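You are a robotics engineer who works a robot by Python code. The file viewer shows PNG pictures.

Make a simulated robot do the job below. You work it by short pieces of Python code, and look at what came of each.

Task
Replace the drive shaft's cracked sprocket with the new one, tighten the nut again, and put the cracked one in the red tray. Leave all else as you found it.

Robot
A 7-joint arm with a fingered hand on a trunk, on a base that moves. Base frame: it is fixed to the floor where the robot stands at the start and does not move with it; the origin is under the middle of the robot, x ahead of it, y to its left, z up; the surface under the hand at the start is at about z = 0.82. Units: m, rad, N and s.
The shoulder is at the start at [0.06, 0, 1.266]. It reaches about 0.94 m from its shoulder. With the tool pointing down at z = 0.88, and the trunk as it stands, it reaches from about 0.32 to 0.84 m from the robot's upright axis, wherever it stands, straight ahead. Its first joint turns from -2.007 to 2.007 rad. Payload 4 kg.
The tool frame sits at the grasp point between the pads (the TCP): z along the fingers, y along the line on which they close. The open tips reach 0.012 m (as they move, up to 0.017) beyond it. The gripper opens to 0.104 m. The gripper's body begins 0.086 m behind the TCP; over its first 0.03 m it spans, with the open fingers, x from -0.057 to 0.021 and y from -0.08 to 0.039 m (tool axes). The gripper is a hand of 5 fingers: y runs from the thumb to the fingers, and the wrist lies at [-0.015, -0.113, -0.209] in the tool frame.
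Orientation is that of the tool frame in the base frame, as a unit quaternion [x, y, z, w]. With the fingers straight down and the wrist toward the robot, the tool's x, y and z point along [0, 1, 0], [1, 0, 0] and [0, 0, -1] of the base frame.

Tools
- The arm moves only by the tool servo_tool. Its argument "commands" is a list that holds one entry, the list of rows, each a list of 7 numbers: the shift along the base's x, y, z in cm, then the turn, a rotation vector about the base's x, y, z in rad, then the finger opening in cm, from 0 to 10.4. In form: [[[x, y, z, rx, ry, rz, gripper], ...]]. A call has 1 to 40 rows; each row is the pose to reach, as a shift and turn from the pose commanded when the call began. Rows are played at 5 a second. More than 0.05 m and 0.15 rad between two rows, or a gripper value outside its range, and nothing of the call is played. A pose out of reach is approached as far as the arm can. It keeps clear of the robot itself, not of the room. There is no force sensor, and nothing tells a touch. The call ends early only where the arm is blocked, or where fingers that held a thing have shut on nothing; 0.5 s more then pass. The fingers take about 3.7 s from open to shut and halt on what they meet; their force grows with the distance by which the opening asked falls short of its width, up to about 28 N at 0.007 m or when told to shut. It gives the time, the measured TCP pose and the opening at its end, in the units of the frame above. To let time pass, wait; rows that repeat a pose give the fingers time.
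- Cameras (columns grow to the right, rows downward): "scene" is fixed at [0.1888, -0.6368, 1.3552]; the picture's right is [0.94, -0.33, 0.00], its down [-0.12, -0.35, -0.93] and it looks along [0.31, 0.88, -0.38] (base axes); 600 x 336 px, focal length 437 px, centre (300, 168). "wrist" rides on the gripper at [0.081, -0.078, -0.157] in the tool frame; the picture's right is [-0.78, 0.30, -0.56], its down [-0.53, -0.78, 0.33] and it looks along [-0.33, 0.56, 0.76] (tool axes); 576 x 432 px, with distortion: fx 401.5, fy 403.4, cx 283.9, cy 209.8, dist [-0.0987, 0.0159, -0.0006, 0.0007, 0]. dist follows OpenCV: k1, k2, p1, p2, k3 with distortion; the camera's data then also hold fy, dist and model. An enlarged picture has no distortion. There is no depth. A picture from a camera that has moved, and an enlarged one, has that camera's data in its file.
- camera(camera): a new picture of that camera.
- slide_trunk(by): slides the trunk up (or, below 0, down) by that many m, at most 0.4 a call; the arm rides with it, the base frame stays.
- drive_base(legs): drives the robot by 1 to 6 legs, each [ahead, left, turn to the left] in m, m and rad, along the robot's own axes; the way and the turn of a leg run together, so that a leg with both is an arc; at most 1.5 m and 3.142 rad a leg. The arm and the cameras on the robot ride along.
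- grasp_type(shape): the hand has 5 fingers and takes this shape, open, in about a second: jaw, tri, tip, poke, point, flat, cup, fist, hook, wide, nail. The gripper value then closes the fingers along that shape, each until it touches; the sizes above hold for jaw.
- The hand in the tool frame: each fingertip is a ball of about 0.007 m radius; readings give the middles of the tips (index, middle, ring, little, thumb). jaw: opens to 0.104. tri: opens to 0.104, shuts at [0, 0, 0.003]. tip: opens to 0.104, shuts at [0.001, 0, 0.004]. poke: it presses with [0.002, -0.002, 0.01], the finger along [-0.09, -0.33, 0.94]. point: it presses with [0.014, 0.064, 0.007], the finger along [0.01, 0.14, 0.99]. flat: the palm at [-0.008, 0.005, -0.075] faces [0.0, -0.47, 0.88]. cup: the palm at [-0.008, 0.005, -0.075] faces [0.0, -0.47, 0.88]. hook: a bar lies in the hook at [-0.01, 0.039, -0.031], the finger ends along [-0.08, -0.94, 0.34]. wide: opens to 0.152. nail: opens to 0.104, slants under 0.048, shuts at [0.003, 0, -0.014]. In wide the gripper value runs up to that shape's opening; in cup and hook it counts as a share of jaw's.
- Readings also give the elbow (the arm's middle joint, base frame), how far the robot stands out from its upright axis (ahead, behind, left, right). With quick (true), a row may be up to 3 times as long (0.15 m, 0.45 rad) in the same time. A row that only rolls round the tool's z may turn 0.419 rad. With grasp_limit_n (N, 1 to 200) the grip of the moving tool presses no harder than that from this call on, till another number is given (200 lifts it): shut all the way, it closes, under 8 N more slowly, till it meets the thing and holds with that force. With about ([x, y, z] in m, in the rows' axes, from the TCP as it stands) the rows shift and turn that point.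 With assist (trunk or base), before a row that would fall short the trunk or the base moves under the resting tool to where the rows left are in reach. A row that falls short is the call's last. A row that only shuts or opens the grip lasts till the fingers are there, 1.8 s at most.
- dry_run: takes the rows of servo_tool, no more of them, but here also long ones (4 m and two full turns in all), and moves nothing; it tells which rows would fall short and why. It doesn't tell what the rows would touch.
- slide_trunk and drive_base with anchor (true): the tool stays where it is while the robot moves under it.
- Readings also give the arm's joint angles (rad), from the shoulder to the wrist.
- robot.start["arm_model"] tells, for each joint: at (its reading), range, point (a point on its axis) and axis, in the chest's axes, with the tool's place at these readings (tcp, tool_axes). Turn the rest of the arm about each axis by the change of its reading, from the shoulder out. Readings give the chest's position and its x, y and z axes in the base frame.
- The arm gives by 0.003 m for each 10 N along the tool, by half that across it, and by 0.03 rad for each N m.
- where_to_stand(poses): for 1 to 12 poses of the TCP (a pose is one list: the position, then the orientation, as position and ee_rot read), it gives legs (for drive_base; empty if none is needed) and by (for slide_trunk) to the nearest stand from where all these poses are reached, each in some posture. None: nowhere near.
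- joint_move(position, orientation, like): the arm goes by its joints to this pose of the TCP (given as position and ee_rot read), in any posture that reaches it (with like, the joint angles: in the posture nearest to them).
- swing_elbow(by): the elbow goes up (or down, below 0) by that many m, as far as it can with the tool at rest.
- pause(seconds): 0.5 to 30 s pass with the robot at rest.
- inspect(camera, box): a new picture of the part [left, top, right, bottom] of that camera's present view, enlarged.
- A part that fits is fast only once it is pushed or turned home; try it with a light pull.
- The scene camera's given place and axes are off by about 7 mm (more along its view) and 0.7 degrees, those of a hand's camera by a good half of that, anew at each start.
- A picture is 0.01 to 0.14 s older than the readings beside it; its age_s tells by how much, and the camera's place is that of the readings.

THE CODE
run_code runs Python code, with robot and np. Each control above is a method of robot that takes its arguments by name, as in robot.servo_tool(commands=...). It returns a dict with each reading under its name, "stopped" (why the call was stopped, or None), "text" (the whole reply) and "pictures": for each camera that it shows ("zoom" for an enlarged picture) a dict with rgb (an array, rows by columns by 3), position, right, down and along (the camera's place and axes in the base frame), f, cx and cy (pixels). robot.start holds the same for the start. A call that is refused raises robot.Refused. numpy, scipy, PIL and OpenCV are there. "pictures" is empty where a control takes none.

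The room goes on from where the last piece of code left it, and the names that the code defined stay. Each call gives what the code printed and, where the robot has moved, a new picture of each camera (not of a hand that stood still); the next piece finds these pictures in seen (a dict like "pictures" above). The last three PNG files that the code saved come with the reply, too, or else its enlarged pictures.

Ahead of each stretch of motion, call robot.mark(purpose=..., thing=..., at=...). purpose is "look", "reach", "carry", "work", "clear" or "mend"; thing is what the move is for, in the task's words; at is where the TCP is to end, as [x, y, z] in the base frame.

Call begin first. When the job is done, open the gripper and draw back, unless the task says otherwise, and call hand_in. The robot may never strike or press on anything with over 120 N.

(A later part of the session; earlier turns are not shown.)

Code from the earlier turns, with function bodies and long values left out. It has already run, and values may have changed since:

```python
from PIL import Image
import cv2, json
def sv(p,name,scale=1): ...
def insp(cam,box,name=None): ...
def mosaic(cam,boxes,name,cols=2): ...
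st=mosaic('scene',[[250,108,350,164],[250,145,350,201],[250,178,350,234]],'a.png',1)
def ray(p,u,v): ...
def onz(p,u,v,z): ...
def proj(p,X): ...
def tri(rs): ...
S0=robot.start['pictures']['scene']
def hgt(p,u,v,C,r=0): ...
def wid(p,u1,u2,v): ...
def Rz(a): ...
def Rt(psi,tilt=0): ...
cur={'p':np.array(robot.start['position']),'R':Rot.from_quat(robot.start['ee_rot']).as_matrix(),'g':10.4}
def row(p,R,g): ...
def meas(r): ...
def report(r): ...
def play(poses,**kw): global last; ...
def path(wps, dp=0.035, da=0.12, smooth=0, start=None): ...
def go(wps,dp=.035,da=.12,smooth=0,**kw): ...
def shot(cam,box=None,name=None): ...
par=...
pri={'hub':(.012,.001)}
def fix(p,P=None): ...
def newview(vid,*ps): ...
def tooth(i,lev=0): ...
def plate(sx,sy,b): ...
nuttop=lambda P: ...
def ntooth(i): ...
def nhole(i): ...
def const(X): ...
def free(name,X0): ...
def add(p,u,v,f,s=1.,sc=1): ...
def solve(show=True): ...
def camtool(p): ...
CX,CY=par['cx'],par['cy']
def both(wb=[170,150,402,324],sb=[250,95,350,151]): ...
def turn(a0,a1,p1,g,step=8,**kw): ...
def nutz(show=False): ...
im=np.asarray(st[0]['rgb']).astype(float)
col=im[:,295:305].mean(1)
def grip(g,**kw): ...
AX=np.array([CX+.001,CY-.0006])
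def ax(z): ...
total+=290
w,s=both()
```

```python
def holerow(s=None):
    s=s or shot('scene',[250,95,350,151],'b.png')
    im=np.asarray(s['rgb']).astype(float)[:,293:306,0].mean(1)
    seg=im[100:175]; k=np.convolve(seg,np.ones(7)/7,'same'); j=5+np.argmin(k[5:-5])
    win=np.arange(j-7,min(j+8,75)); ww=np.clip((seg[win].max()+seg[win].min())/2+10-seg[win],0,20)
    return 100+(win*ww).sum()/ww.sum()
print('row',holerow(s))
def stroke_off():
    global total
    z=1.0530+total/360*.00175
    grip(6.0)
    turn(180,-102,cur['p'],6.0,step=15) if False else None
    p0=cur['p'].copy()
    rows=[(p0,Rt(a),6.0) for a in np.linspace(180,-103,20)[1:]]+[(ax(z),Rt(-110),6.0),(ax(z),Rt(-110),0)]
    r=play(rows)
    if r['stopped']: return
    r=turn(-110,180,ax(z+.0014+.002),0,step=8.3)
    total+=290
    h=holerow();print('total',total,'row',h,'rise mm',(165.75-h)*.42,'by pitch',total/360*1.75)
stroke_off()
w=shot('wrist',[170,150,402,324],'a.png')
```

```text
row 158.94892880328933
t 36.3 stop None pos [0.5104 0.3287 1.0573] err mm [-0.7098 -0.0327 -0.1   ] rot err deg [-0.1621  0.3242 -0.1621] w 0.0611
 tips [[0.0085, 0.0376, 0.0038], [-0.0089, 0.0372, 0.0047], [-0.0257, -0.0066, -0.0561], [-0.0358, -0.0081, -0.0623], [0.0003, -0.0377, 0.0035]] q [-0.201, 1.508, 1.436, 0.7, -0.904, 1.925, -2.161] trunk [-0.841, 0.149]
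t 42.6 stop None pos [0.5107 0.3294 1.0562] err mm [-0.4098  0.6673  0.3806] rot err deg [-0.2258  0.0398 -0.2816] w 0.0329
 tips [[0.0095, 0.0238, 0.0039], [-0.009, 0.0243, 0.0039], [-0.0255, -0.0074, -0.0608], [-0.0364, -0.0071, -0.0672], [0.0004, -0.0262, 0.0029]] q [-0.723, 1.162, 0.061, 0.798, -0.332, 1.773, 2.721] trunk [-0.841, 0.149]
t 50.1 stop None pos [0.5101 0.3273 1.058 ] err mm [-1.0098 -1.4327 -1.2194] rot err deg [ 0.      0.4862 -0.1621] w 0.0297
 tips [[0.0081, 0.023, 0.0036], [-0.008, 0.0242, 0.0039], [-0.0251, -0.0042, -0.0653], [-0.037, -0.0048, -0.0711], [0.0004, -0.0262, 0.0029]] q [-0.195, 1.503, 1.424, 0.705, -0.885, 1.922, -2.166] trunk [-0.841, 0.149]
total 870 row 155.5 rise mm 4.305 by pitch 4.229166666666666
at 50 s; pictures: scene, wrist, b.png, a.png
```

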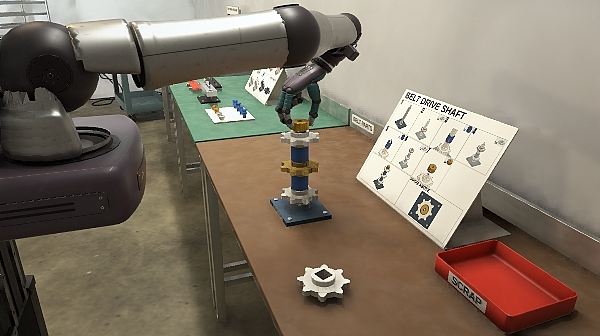

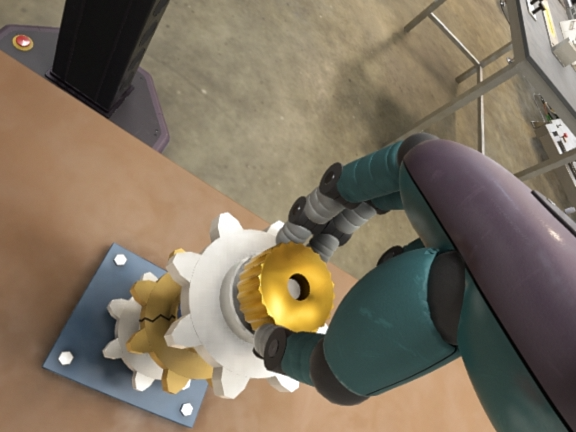

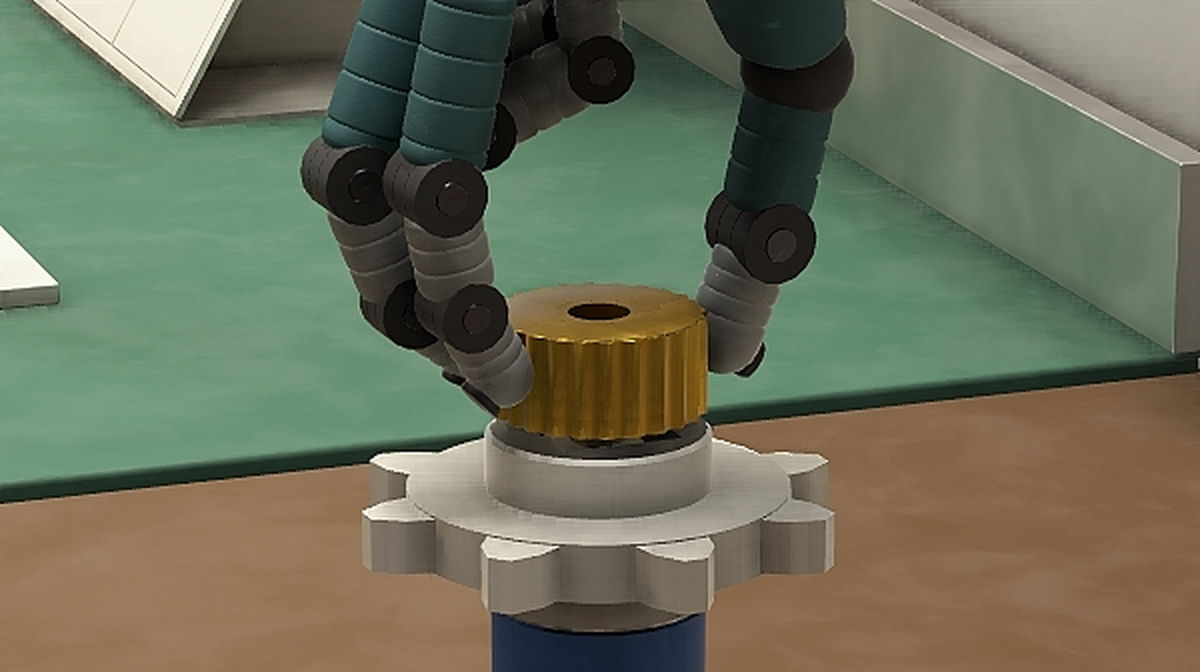

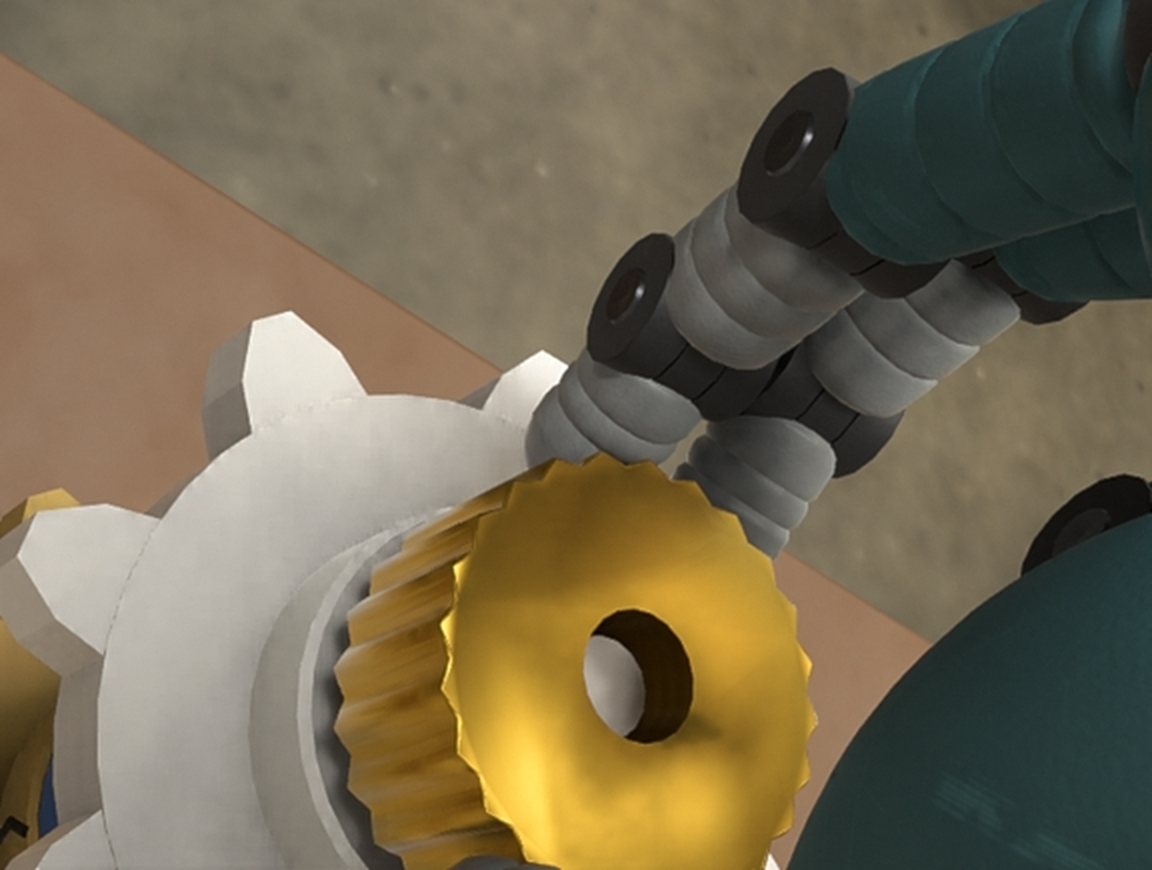

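```python
AX=np.array([CX+.0005,CY-.0001])
def stroke_off():
    global total
    z=1.0530+total/360*.00175
    p0=cur['p'].copy()
    A=np.linspace(180,-103,20)[1:]
    rows=[(p0,Rt(180),6.0)]+[(p0,Rt(a),6.0) for a in A]+[(ax(z),Rt(-110),6.0),(ax(z),Rt(-110),0)]
    r=play(rows)
    if r['stopped']: return None
    r=turn(-110,180,ax(z+.0014+.002),0,step=8.3)
    total+=290
    h=holerow();print('total',total,'row',h,'rise mm',(165.75-h)*.415,'by pitch',total/360*1.75)
    return (165.75-h)*.415-total/360*1.75
for i in range(2):
    d=stroke_off()
    if d is None or abs(d)>.45: break
w=shot('wrist',[170,150,402,324],'a.png')
```

```text
t 57.6 stop None pos [0.5081 0.3305 1.0566] err mm [-2.5098  1.2673 -0.6292] rot err deg [-0.2654 -0.1859 -0.0359] w 0.0318
 tips [[0.0101, 0.0253, 0.004], [-0.008, 0.0242, 0.0039], [-0.0244, -0.0072, -0.0619], [-0.0364, -0.0071, -0.0677], [0.0001, -0.0253, 0.003]] q [-0.705, 1.161, 0.117, 0.805, -0.377, 1.775, 2.74] trunk [-0.841, 0.149]
t 65.2 stop None pos [0.5094 0.3277 1.0571] err mm [-1.2098 -1.5327 -3.5292] rot err deg [0.    0.162 0.081] w 0.0307
 tips [[0.0079, 0.0245, 0.0035], [-0.0101, 0.0226, 0.0041], [-0.0249, -0.0038, -0.0653], [-0.037, -0.005, -0.0708], [0.0001, -0.0256, 0.0029]] q [-0.195, 1.499, 1.424, 0.712, -0.888, 1.918, -2.161] trunk [-0.841, 0.149]
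total 1160 row 152.0 rise mm 5.70625 by pitch 5.638888888888889
t 72.5 stop None pos [0.5091 0.3276 1.0568] err mm [-1.5098 -1.6327 -1.8389] rot err deg [0.    0.    0.077] w 0.0345
 tips [[0.009, 0.0254, 0.0039], [-0.0089, 0.0248, 0.004], [-0.0254, -0.0066, -0.061], [-0.0359, -0.0076, -0.0668], [0.0001, -0.0256, 0.0029]] q [-0.675, 1.159, 0.185, 0.806, -0.429, 1.787, 2.761] trunk [-0.841, 0.149]
t 80.2 stop None pos [0.5092 0.3289 1.0616] err mm [-1.4098 -0.3327 -0.4389] rot err deg [ 0.1621  0.3242 -0.1621] w 0.0313
 tips [[0.0078, 0.0242, 0.004], [-0.0077, 0.0248, 0.0031], [-0.0249, -0.0045, -0.0659], [-0.0365, -0.0055, -0.0698], [0.0012, -0.0259, 0.0026]] q [-0.197, 1.506, 1.443, 0.705, -0.901, 1.927, -2.159] trunk [-0.841, 0.149]
total 1450 row 144.5 rise mm 8.81875 by pitch 7.048611111111111
at 80 s; pictures: scene, wrist, b.png, a.png
```

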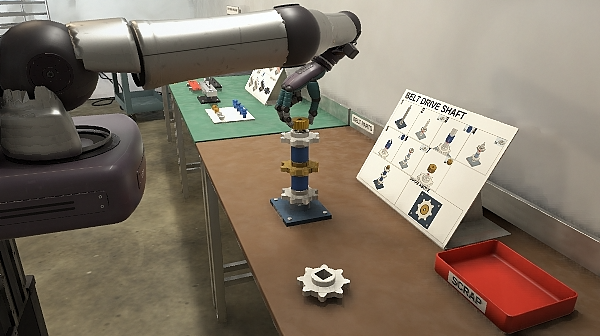

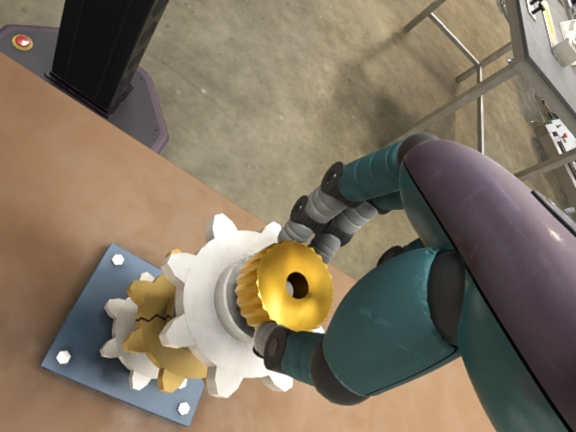

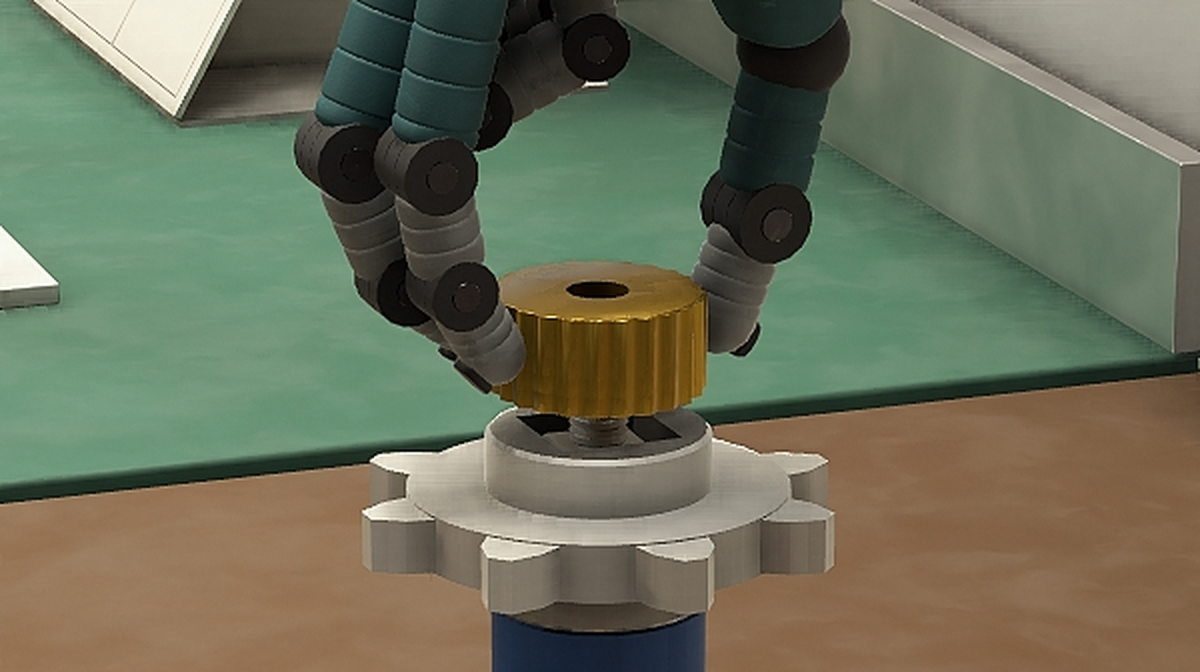

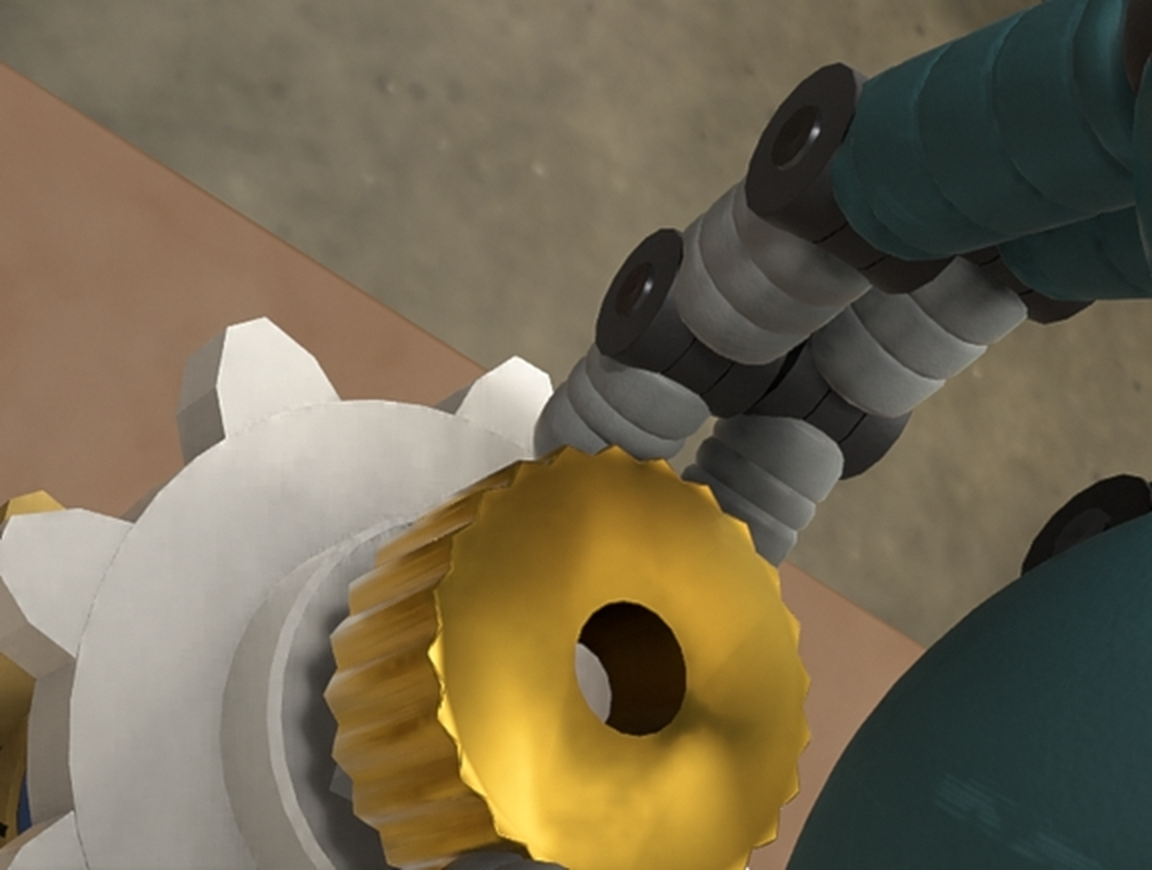

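```python
NUTw=w; nut_off=dict(cur)
PN=np.array([.60,.03,.8338])
robot.mark(purpose='carry',thing='nut',at=list(PN))
rows=path([(ax(1.085),None,None,.008)])
def arc(p0,p1,a0,a1,ctrl,n,g0,g1=None,t0=0,t1=0):
    # cubic bezier with eased pace; yaw and tilt change on the way
    g1=g0 if g1 is None else g1;out=[]
    for i in range(1,n+1):
        u=i/n;s=.5*u+.5*(3*u*u-2*u**3)
        p=(1-s)**3*np.array(p0)+3*s*(1-s)**2*np.array(ctrl[0])+3*s*s*(1-s)*np.array(ctrl[1])+s**3*np.array(p1)
        out.append((p,Rt(a0+(a1-a0)*u,t0+(t1-t0)*u),g0+(g1-g0)*u))
    return out
r=play(rows)
w,s=both(sb=[250,85,350,141])
```

```text
t 81.1 stop None pos [0.5091 0.33   1.0864] err mm [-1.5098  0.7673  1.4   ] rot err deg [ 0.2431  0.4052 -0.1621] w 0.0313
 tips [[0.0078, 0.0242, 0.004], [-0.0077, 0.0248, 0.0031], [-0.0249, -0.0045, -0.0659], [-0.0365, -0.0055, -0.0698], [0.0012, -0.0259, 0.0026]] q [-0.202, 1.454, 1.401, 0.7, -0.836, 1.943, -2.154] trunk [-0.841, 0.149]
at 81 s; pictures: scene, wrist, a.png, b.png
```

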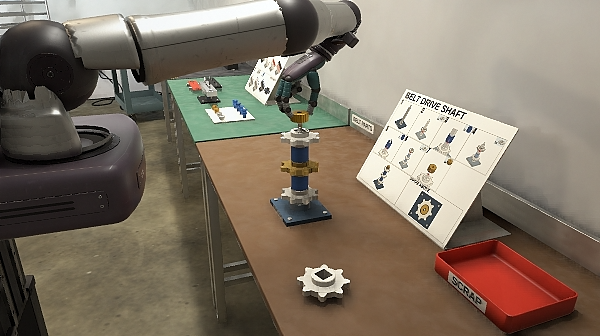

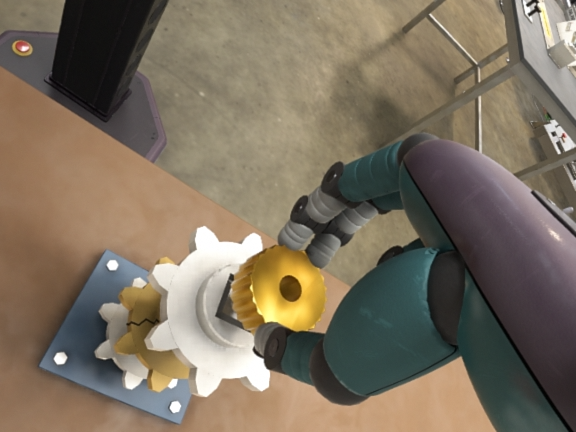

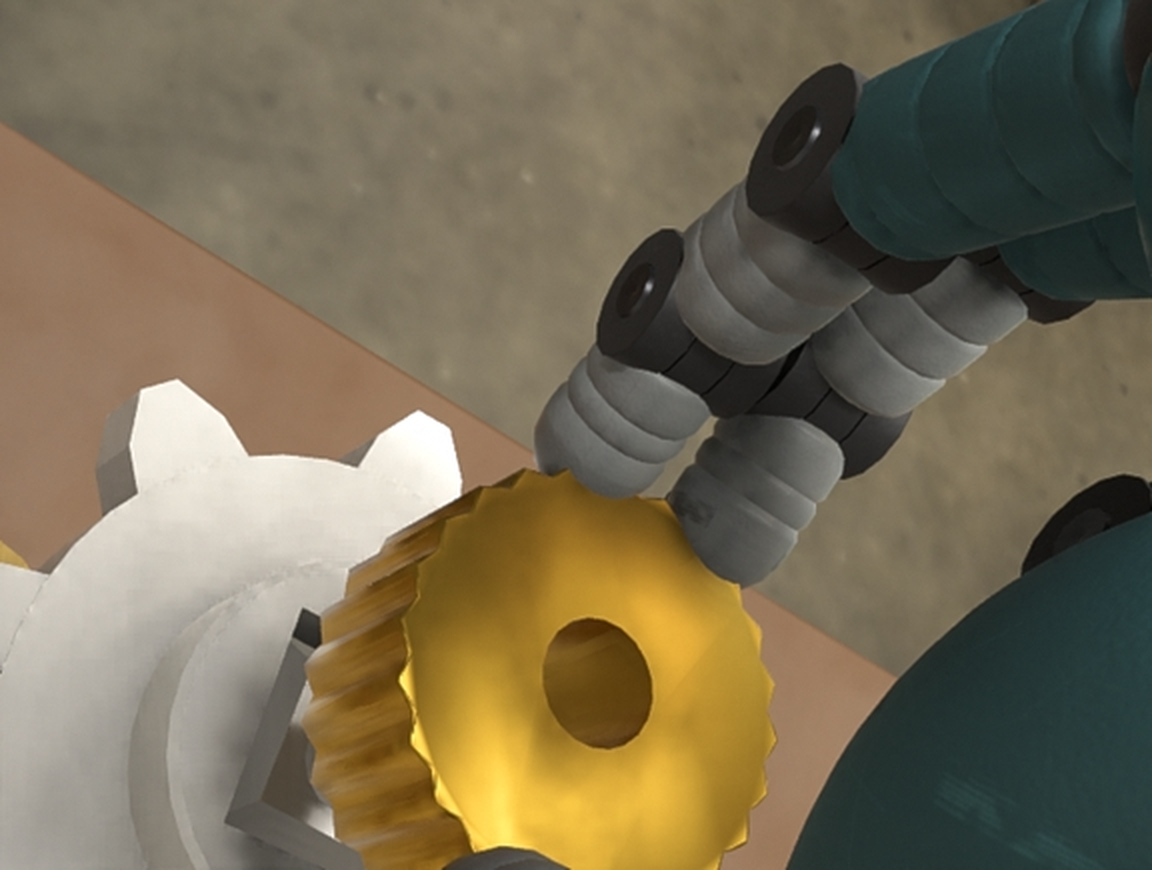

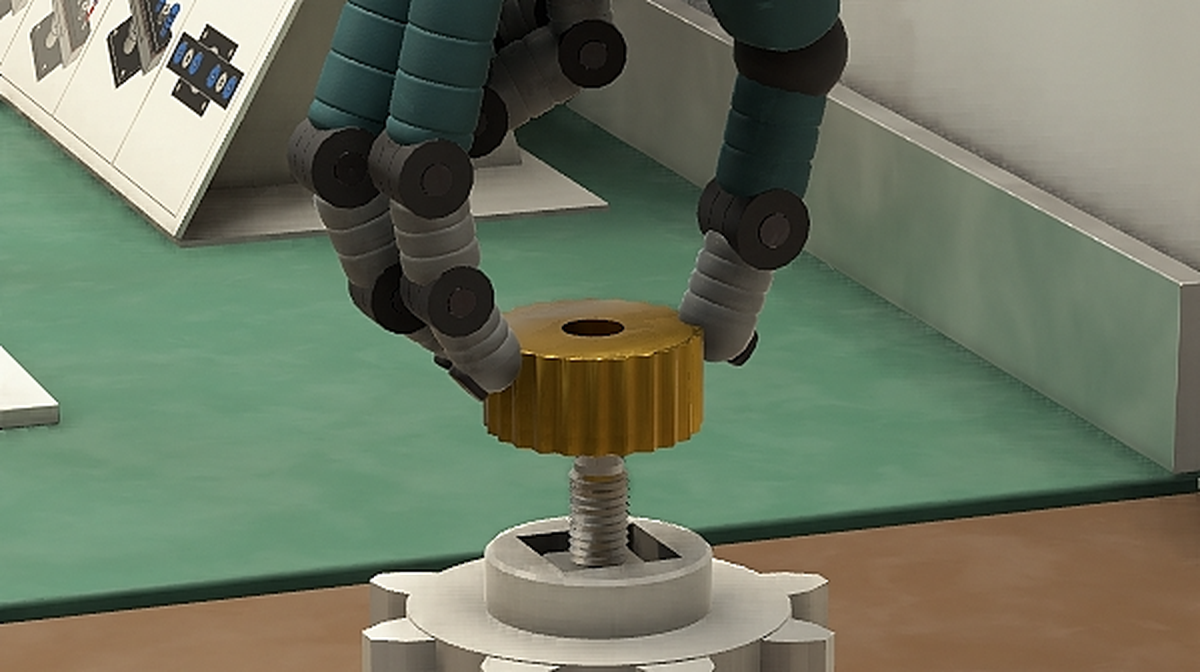

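```python
w2=shot('wrist',[170,150,402,324])
d=cv2.phaseCorrelate(np.asarray(w['rgb'])[250:420,200:390,0].astype(float),np.asarray(w2['rgb'])[250:420,200:390,0].astype(float));print(d)
if np.hypot(*d[0])<1:
    PN=np.array([.60,.03,.842])
    robot.mark(purpose='carry',thing='nut',at=list(PN))
    p0=cur['p'].copy()
    r=play(arc(p0,PN+[0,0,.015],180,20,[p0+[.01,-.15,.01],PN+[0,0,.16]],22,0))
    u,v=proj(fix(S0),PN)[0]
    w,s=both(sb=[u-50,v-33,u+50,v+23])
```

```text
((0.014251278000500633, -0.007625079343910102), 0.9938436267739561)
t 86.6 stop None pos [0.5993 0.0287 0.8593] err mm [-0.7 -1.3  2.3] rot err deg [ 0.0657  0.0939 -0.0497] w 0.0309
 tips [[0.0078, 0.0242, 0.004], [-0.0097, 0.0235, 0.0045], [-0.0249, -0.0045, -0.0659], [-0.0365, -0.0055, -0.0698], [0.0002, -0.0259, 0.0022]] q [0.22, 1.18, 0.204, 1.646, -0.494, -0.276, -0.028] trunk [-0.841, 0.149]
at 87 s; pictures: scene, wrist, a.png, b.png
```

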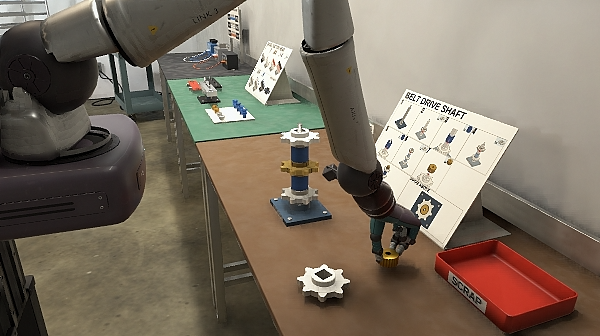

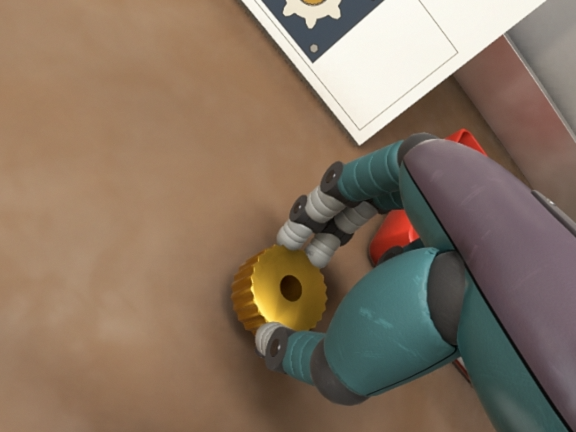

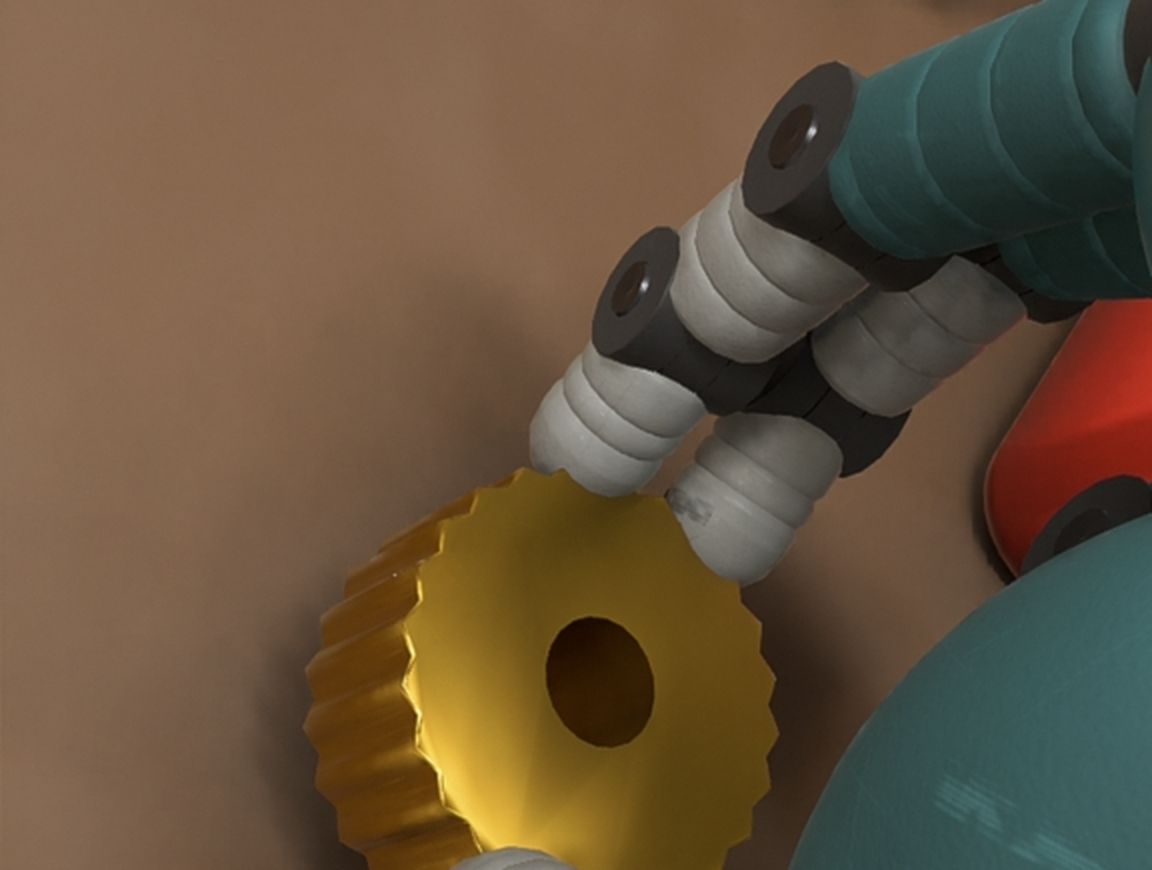

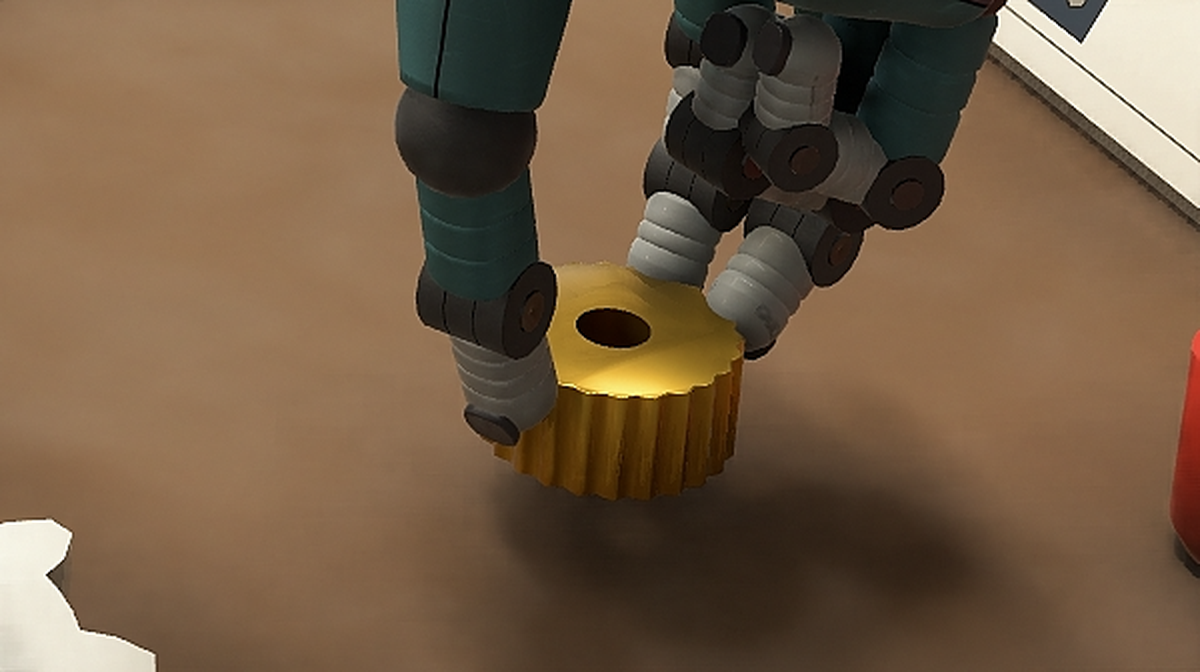

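```python
T1=shot('scene',[250,105,350,161],'c.png')
r=go([(PN-[0,0,.002],None,None)],dp=.006)
wn=shot('wrist',[170,150,402,324])
robot.mark(purpose='clear',thing='nut',at=list(PN+[0,0,.05]))
grip(6.0)
wn2=shot('wrist',[170,150,402,324])
Image.fromarray(np.hstack([wn['rgb'],wn2['rgb']])).save('a.png')
u,v=proj(fix(S0),PN)[0]
sn=shot('scene',[u-50,v-33,u+50,v+23],'b.png')
```

```text
t 87.6 stop None pos [0.5975 0.0313 0.8424] err mm [-2.5  1.3  2.4] rot err deg [ 0.0939 -0.0658  0.0441] w 0.0309
 tips [[0.0078, 0.0242, 0.004], [-0.0097, 0.0235, 0.0045], [-0.0249, -0.0045, -0.0659], [-0.0365, -0.0055, -0.0698], [0.0002, -0.0259, 0.0022]] q [0.209, 1.222, 0.194, 1.62, -0.487, -0.297, -0.035] trunk [-0.841, 0.149]
t 89.3 stop None pos [0.5986 0.0303 0.8414] err mm [-1.4  0.3  1.4] rot err deg [0.1597 0.0282 0.0441] w 0.0592
 tips [[0.0073, 0.0367, 0.0042], [-0.0084, 0.0375, 0.0043], [-0.0253, -0.0079, -0.056], [-0.0369, -0.0078, -0.0629], [-0.0001, -0.0377, 0.0035]] q [0.206, 1.225, 0.192, 1.618, -0.485, -0.297, -0.035] trunk [-0.841, 0.149]
at 89 s; pictures: scene, wrist, c.png, a.png, b.png
```

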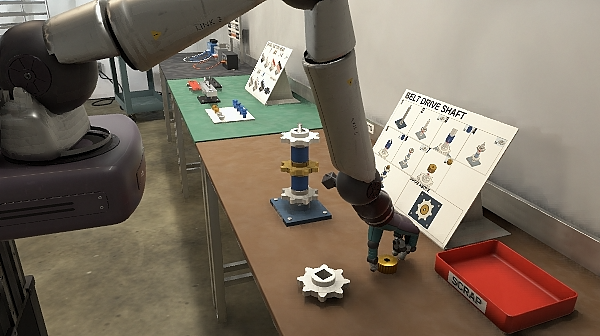

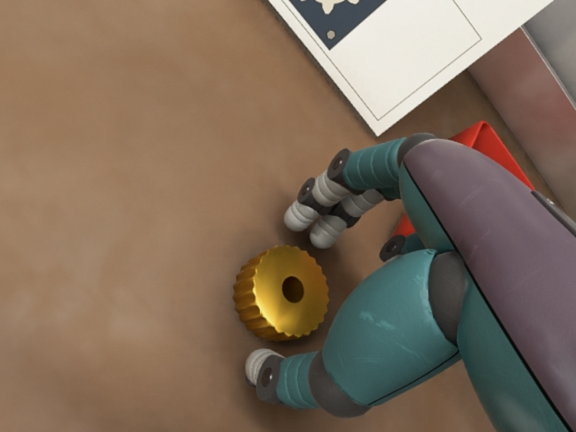

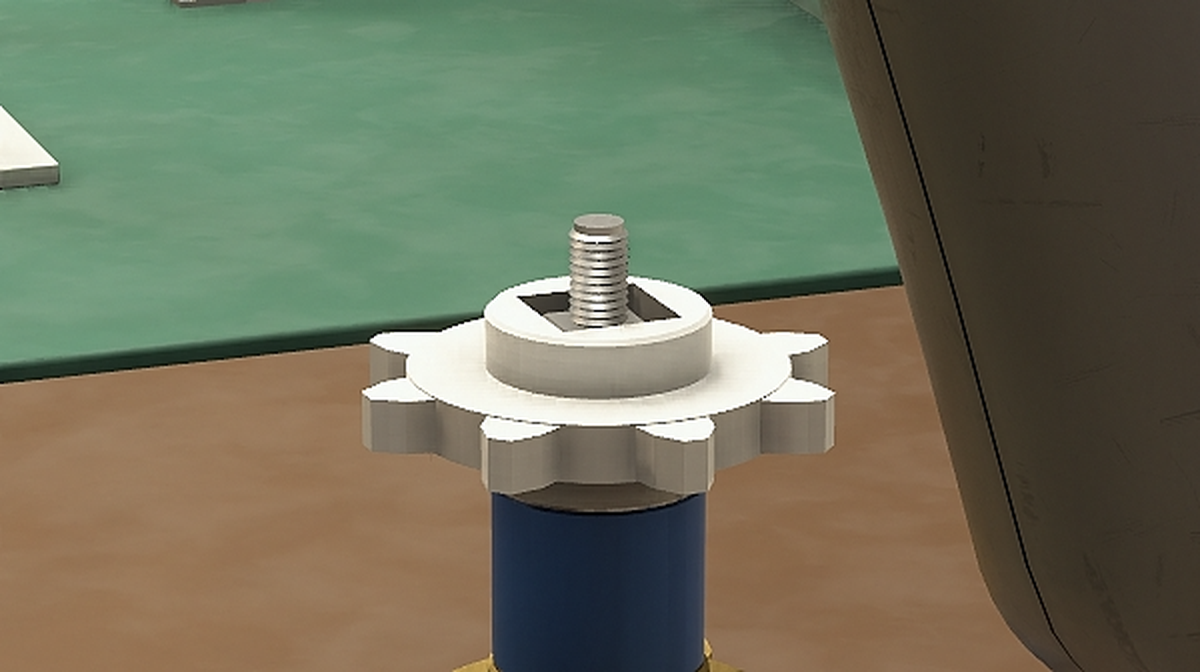

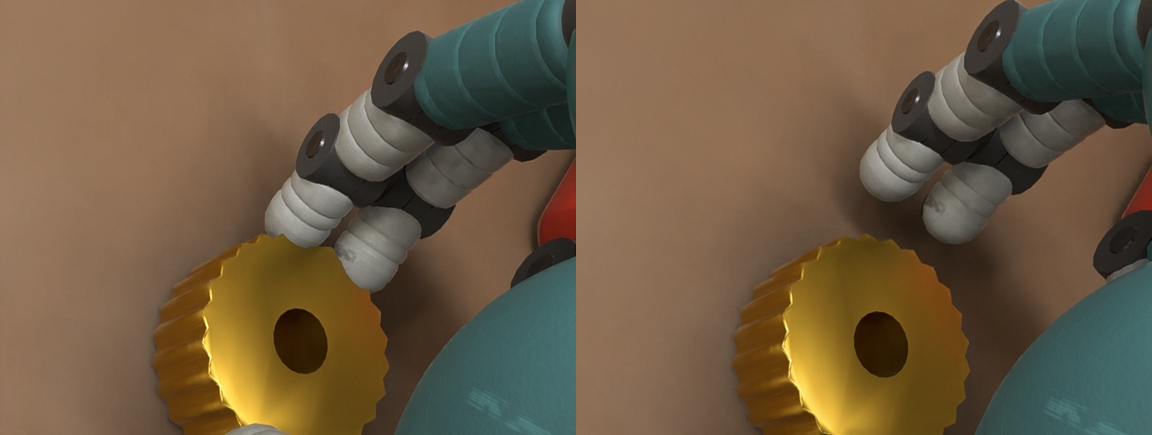

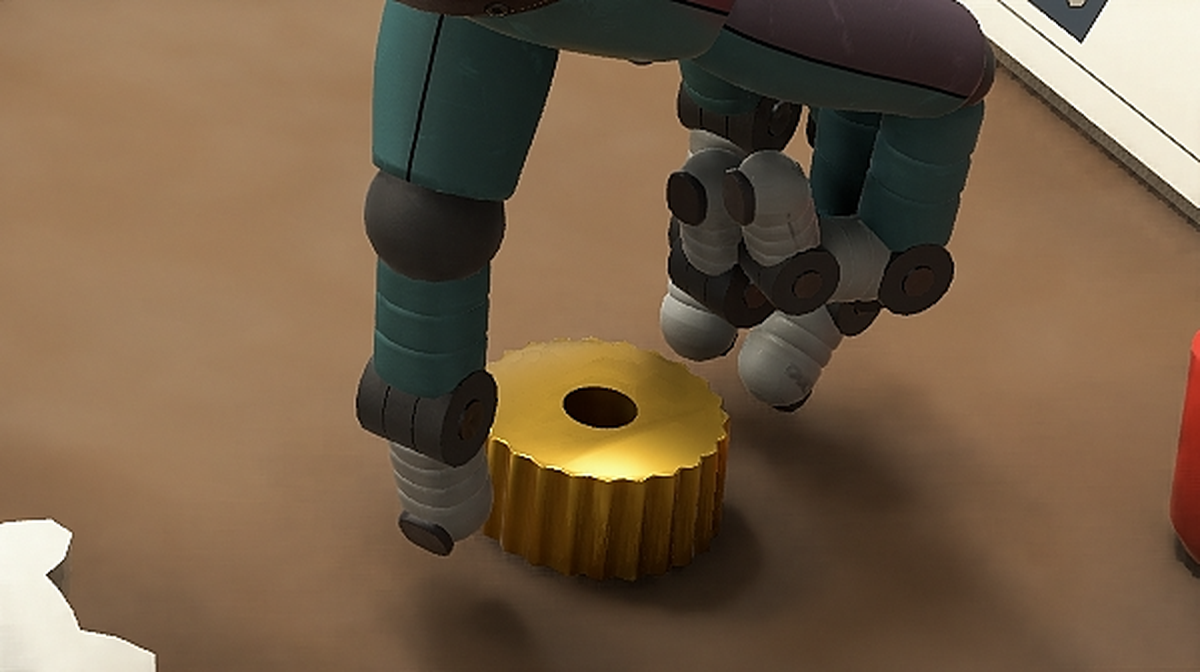

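```python
NUT,e=tri([ray(fix(wn2),881-576,344),ray(fix(sn),300.5,203.5)]);print('nut top',NUT,e)
PSI=1.6
robot.mark(purpose='reach',thing='top sprocket',at=[CX,CY,1.038])
p0=cur['p'].copy();p1=ax(1.07)
rows=arc(p0,p1,20,PSI,[p0+[0,0,.25],p1+[.005,-.04,.09]],14,6.0,6.4)
print(np.array([q[0] for q in rows]))
rows+=path([(ax(1.038),None,None)],dp=.011,start=rows[-1])
r=play(rows)
WB=[160,180,400,360]
w,s=both(wb=[140,180,420,390],sb=[250,105,350,161])
```

```text
nut top [0.5988 0.0316 0.8398] [np.float64(0.0005452937872268372), np.float64(0.0005452937872269952)]
[[0.5995 0.0314 0.8713]
 [0.5977 0.0372 0.9091]
 [0.5938 0.0493 0.9498]
 [0.5875 0.0688 0.9902]
 [0.579  0.0955 1.0271]
 [0.5686 0.1282 1.0584]
 [0.5572 0.1646 1.0825]
 [0.5456 0.202  1.0985]
 [0.5349 0.2374 1.1064]
 [0.5259 0.2685 1.1069]
 [0.5189 0.2933 1.1015]
 [0.5143 0.3113 1.092 ]
 [0.5117 0.3229 1.0807]
 [0.5106 0.3292 1.07  ]]
t 94.0 stop None pos [0.5108 0.3295 1.0397] err mm [0.1902 0.2673 1.7   ] rot err deg [-0.162  -0.0023  0.0207] w 0.0618
 tips [[0.0075, 0.0386, 0.0034], [-0.0084, 0.0396, 0.0039], [-0.0252, -0.0074, -0.0544], [-0.0354, -0.0078, -0.062], [0.0, -0.0394, 0.0025]] q [-1.234, 0.859, -0.67, 1.721, 0.098, 0.216, 0.759] trunk [-0.841, 0.149]
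at 94 s; pictures: scene, wrist, a.png, b.png
```

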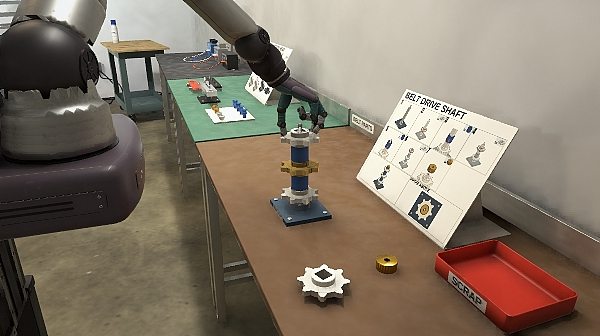

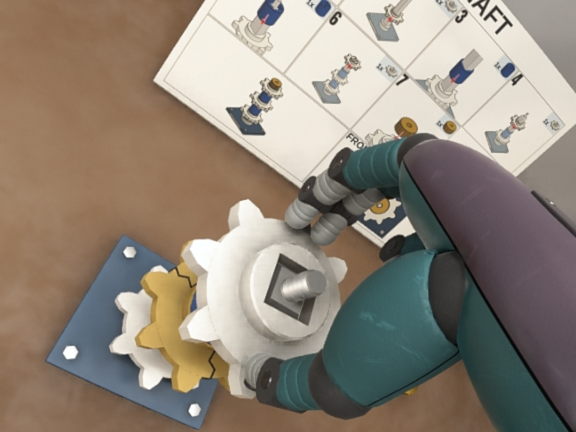

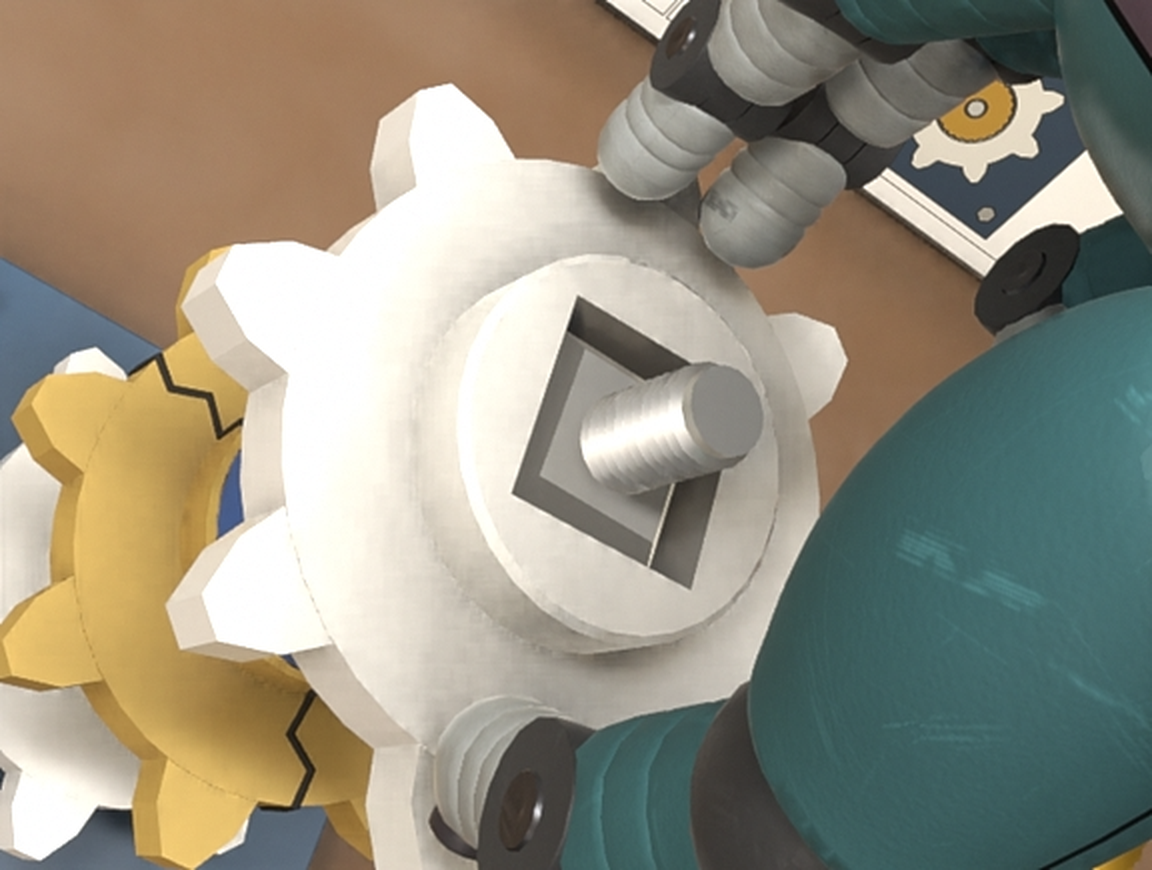

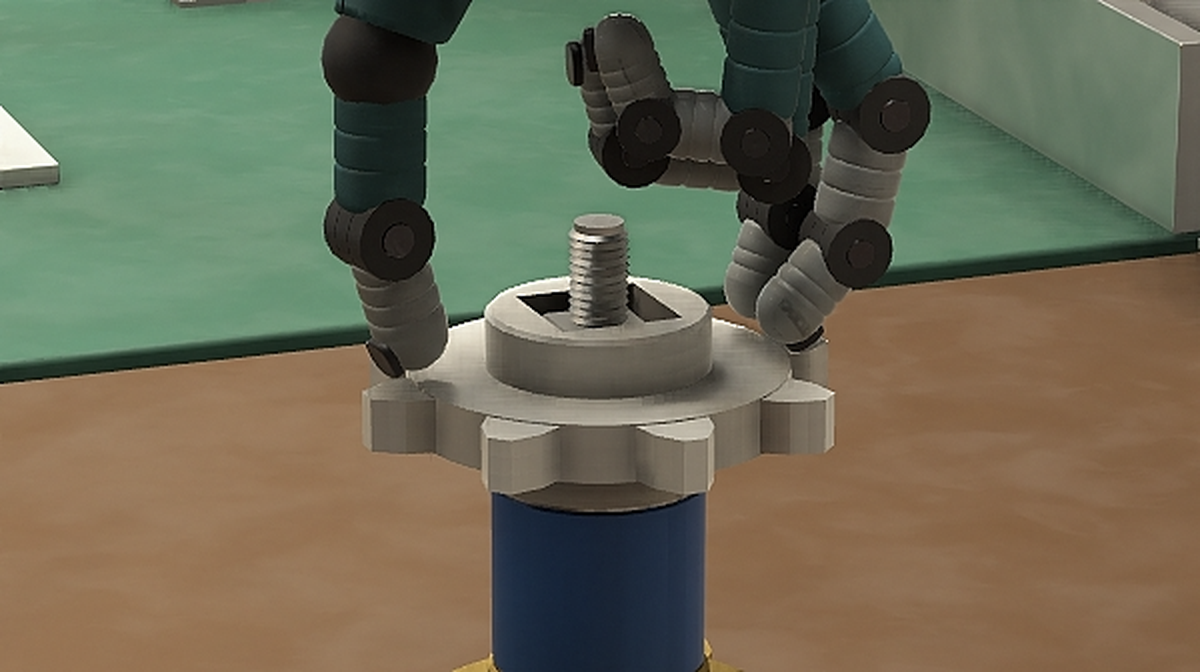

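```python
C1w,C1s=w,s
newview('v3',C1w)
par.update(zh3=1.039,yaw3=.05,zstud=1.0575,zsq=1.034,c3x=CX,c3y=CY)
def hole3(i): return lambda P:np.array([P['c3x']+P['rh']*np.cos(P['yaw3']+i*np.pi/4),P['c3y']+P['rh']*np.sin(P['yaw3']+i*np.pi/4),P['zh3']])
def tooth3(i): return lambda P:np.array([P['c3x']+P['rt']*np.cos(P['yaw3']+i*np.pi/4),P['c3y']+P['rt']*np.sin(P['yaw3']+i*np.pi/4),P['zd3']])
stud=lambda P:np.array([P['cx'],P['cy'],P['zstud']])
for i,(u,v) in {1:(579,297),3:(513,492),5:(691,589)}.items(): add(C1w,u,v,hole3(i),.7,2)
for i,(u,v) in {1:(434,88),2:(225,264),3:(209,621),7:(841,345)}.items(): add(C1w,u,v,tooth3(i),1,2)
add(C1w,727,412,stud,.7,2);add(T1,599,220,stud,.7,2)
for i,(u,v) in {3:(515,296),5:(563,331),7:(682,318)}.items(): add(T1,u,v,hole3(i),1,2)
pri['zsq']=(1.034,.001)
solve()
print(onz(fix(C1w),651,565,1.034),onz(fix(C1w),691,589,1.039))
r=play([(ax(1.0365),cur['R'],5.6),(ax(1.0365),cur['R'],0)])
G3w,G3s=both(wb=[140,180,420,390],sb=[250,105,350,161])
```

```text
cx=0.5099±0.0004; cy=0.3295±0.0004; yaw=0.0292±0.0028; znut=1.0589±0.0007; zd3=1.0261±0.0007; pitch=0.0764±0.0006; rt=0.0502±0.0001; zb=0.8357±0.0010; bx=0.0472±0.0002; by=0.0571±0.0003; zp=0.8320±0.0011; px=0.0595±0.0004; py=0.0696±0.0005; pyaw=0.0285±0.0031; nx=0.4486±0.0007; ny=0.0061±0.0008; nz=0.8564±0.0010; nyaw=0.3708±0.0033; rh=0.0181±0.0001; hub=0.0127±0.0003; st0=-0.0029±0.0023; sr0=-0.0027±0.0026; wt0=0.0024±0.0006; wr0=0.0048±0.0013; st1=0.0050±0.0024; sr1=0.0002±0.0018; wt1=0.0007±0.0005; wr1=0.0074±0.0014; st2=-0.0007±0.0028; sr2=0.0106±0.0022; wt2=0.0036±0.0008; wr2=-0.0095±0.0024; zh3=1.0388±0.0007; yaw3=0.0649±0.0039; zstud=1.0568±0.0007; zsq=1.0340±0.0010; c3x=0.5100±0.0004; c3y=0.3295±0.0004
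res [0.2 0.7 0.5 0.8 0.5 1.4 0.9 0.4 0.6 0.3 0.8 0.8 0.3 0.2 0.2 0.6 0.2 0.6 0.2 2.2 0.4 0.4 0.3 0.9 0.2 0.6 0.2 0.5 0.2 0.3 0.6 0.4 0.4 0.6 0.6 0.4 0.5
 0.5 0.1 0.1 0.3 0.3 0.2 0.3 0.3 1.4 0.8 0.7 0.8 0.6 1.1 0.7 0.6 1.  0.3 0.8 0.4 0.4 0.3 0.6 0.2 0.  0.4 0.1 0.3 0.2 0.5 0.2 0.8 0.3 0.3 0.3 0.2 0.5
 0.6 0.4 0.4 0.8 0.8 0.3 1.4 0.2 0.6 0.6 1.1 0.4 0.3 0.9 0.5 0.2 0.7]
[0.481  0.1945 1.034 ] [0.4793 0.1843 1.039 ]
t 96.0 stop None pos [0.5086 0.3288 1.0387] err mm [-2.0098 -0.4327  2.2   ] rot err deg [-0.0799 -0.0822 -0.1413] w 0.0345
 tips [[0.0087, 0.0259, 0.004], [-0.0098, 0.0275, 0.0033], [-0.0245, -0.0069, -0.0618], [-0.0357, -0.0068, -0.0669], [0.0003, -0.0256, 0.0034]] q [-1.236, 0.862, -0.668, 1.723, 0.099, 0.215, 0.761] trunk [-0.841, 0.149]
at 96 s; pictures: scene, wrist, a.png, b.png
```

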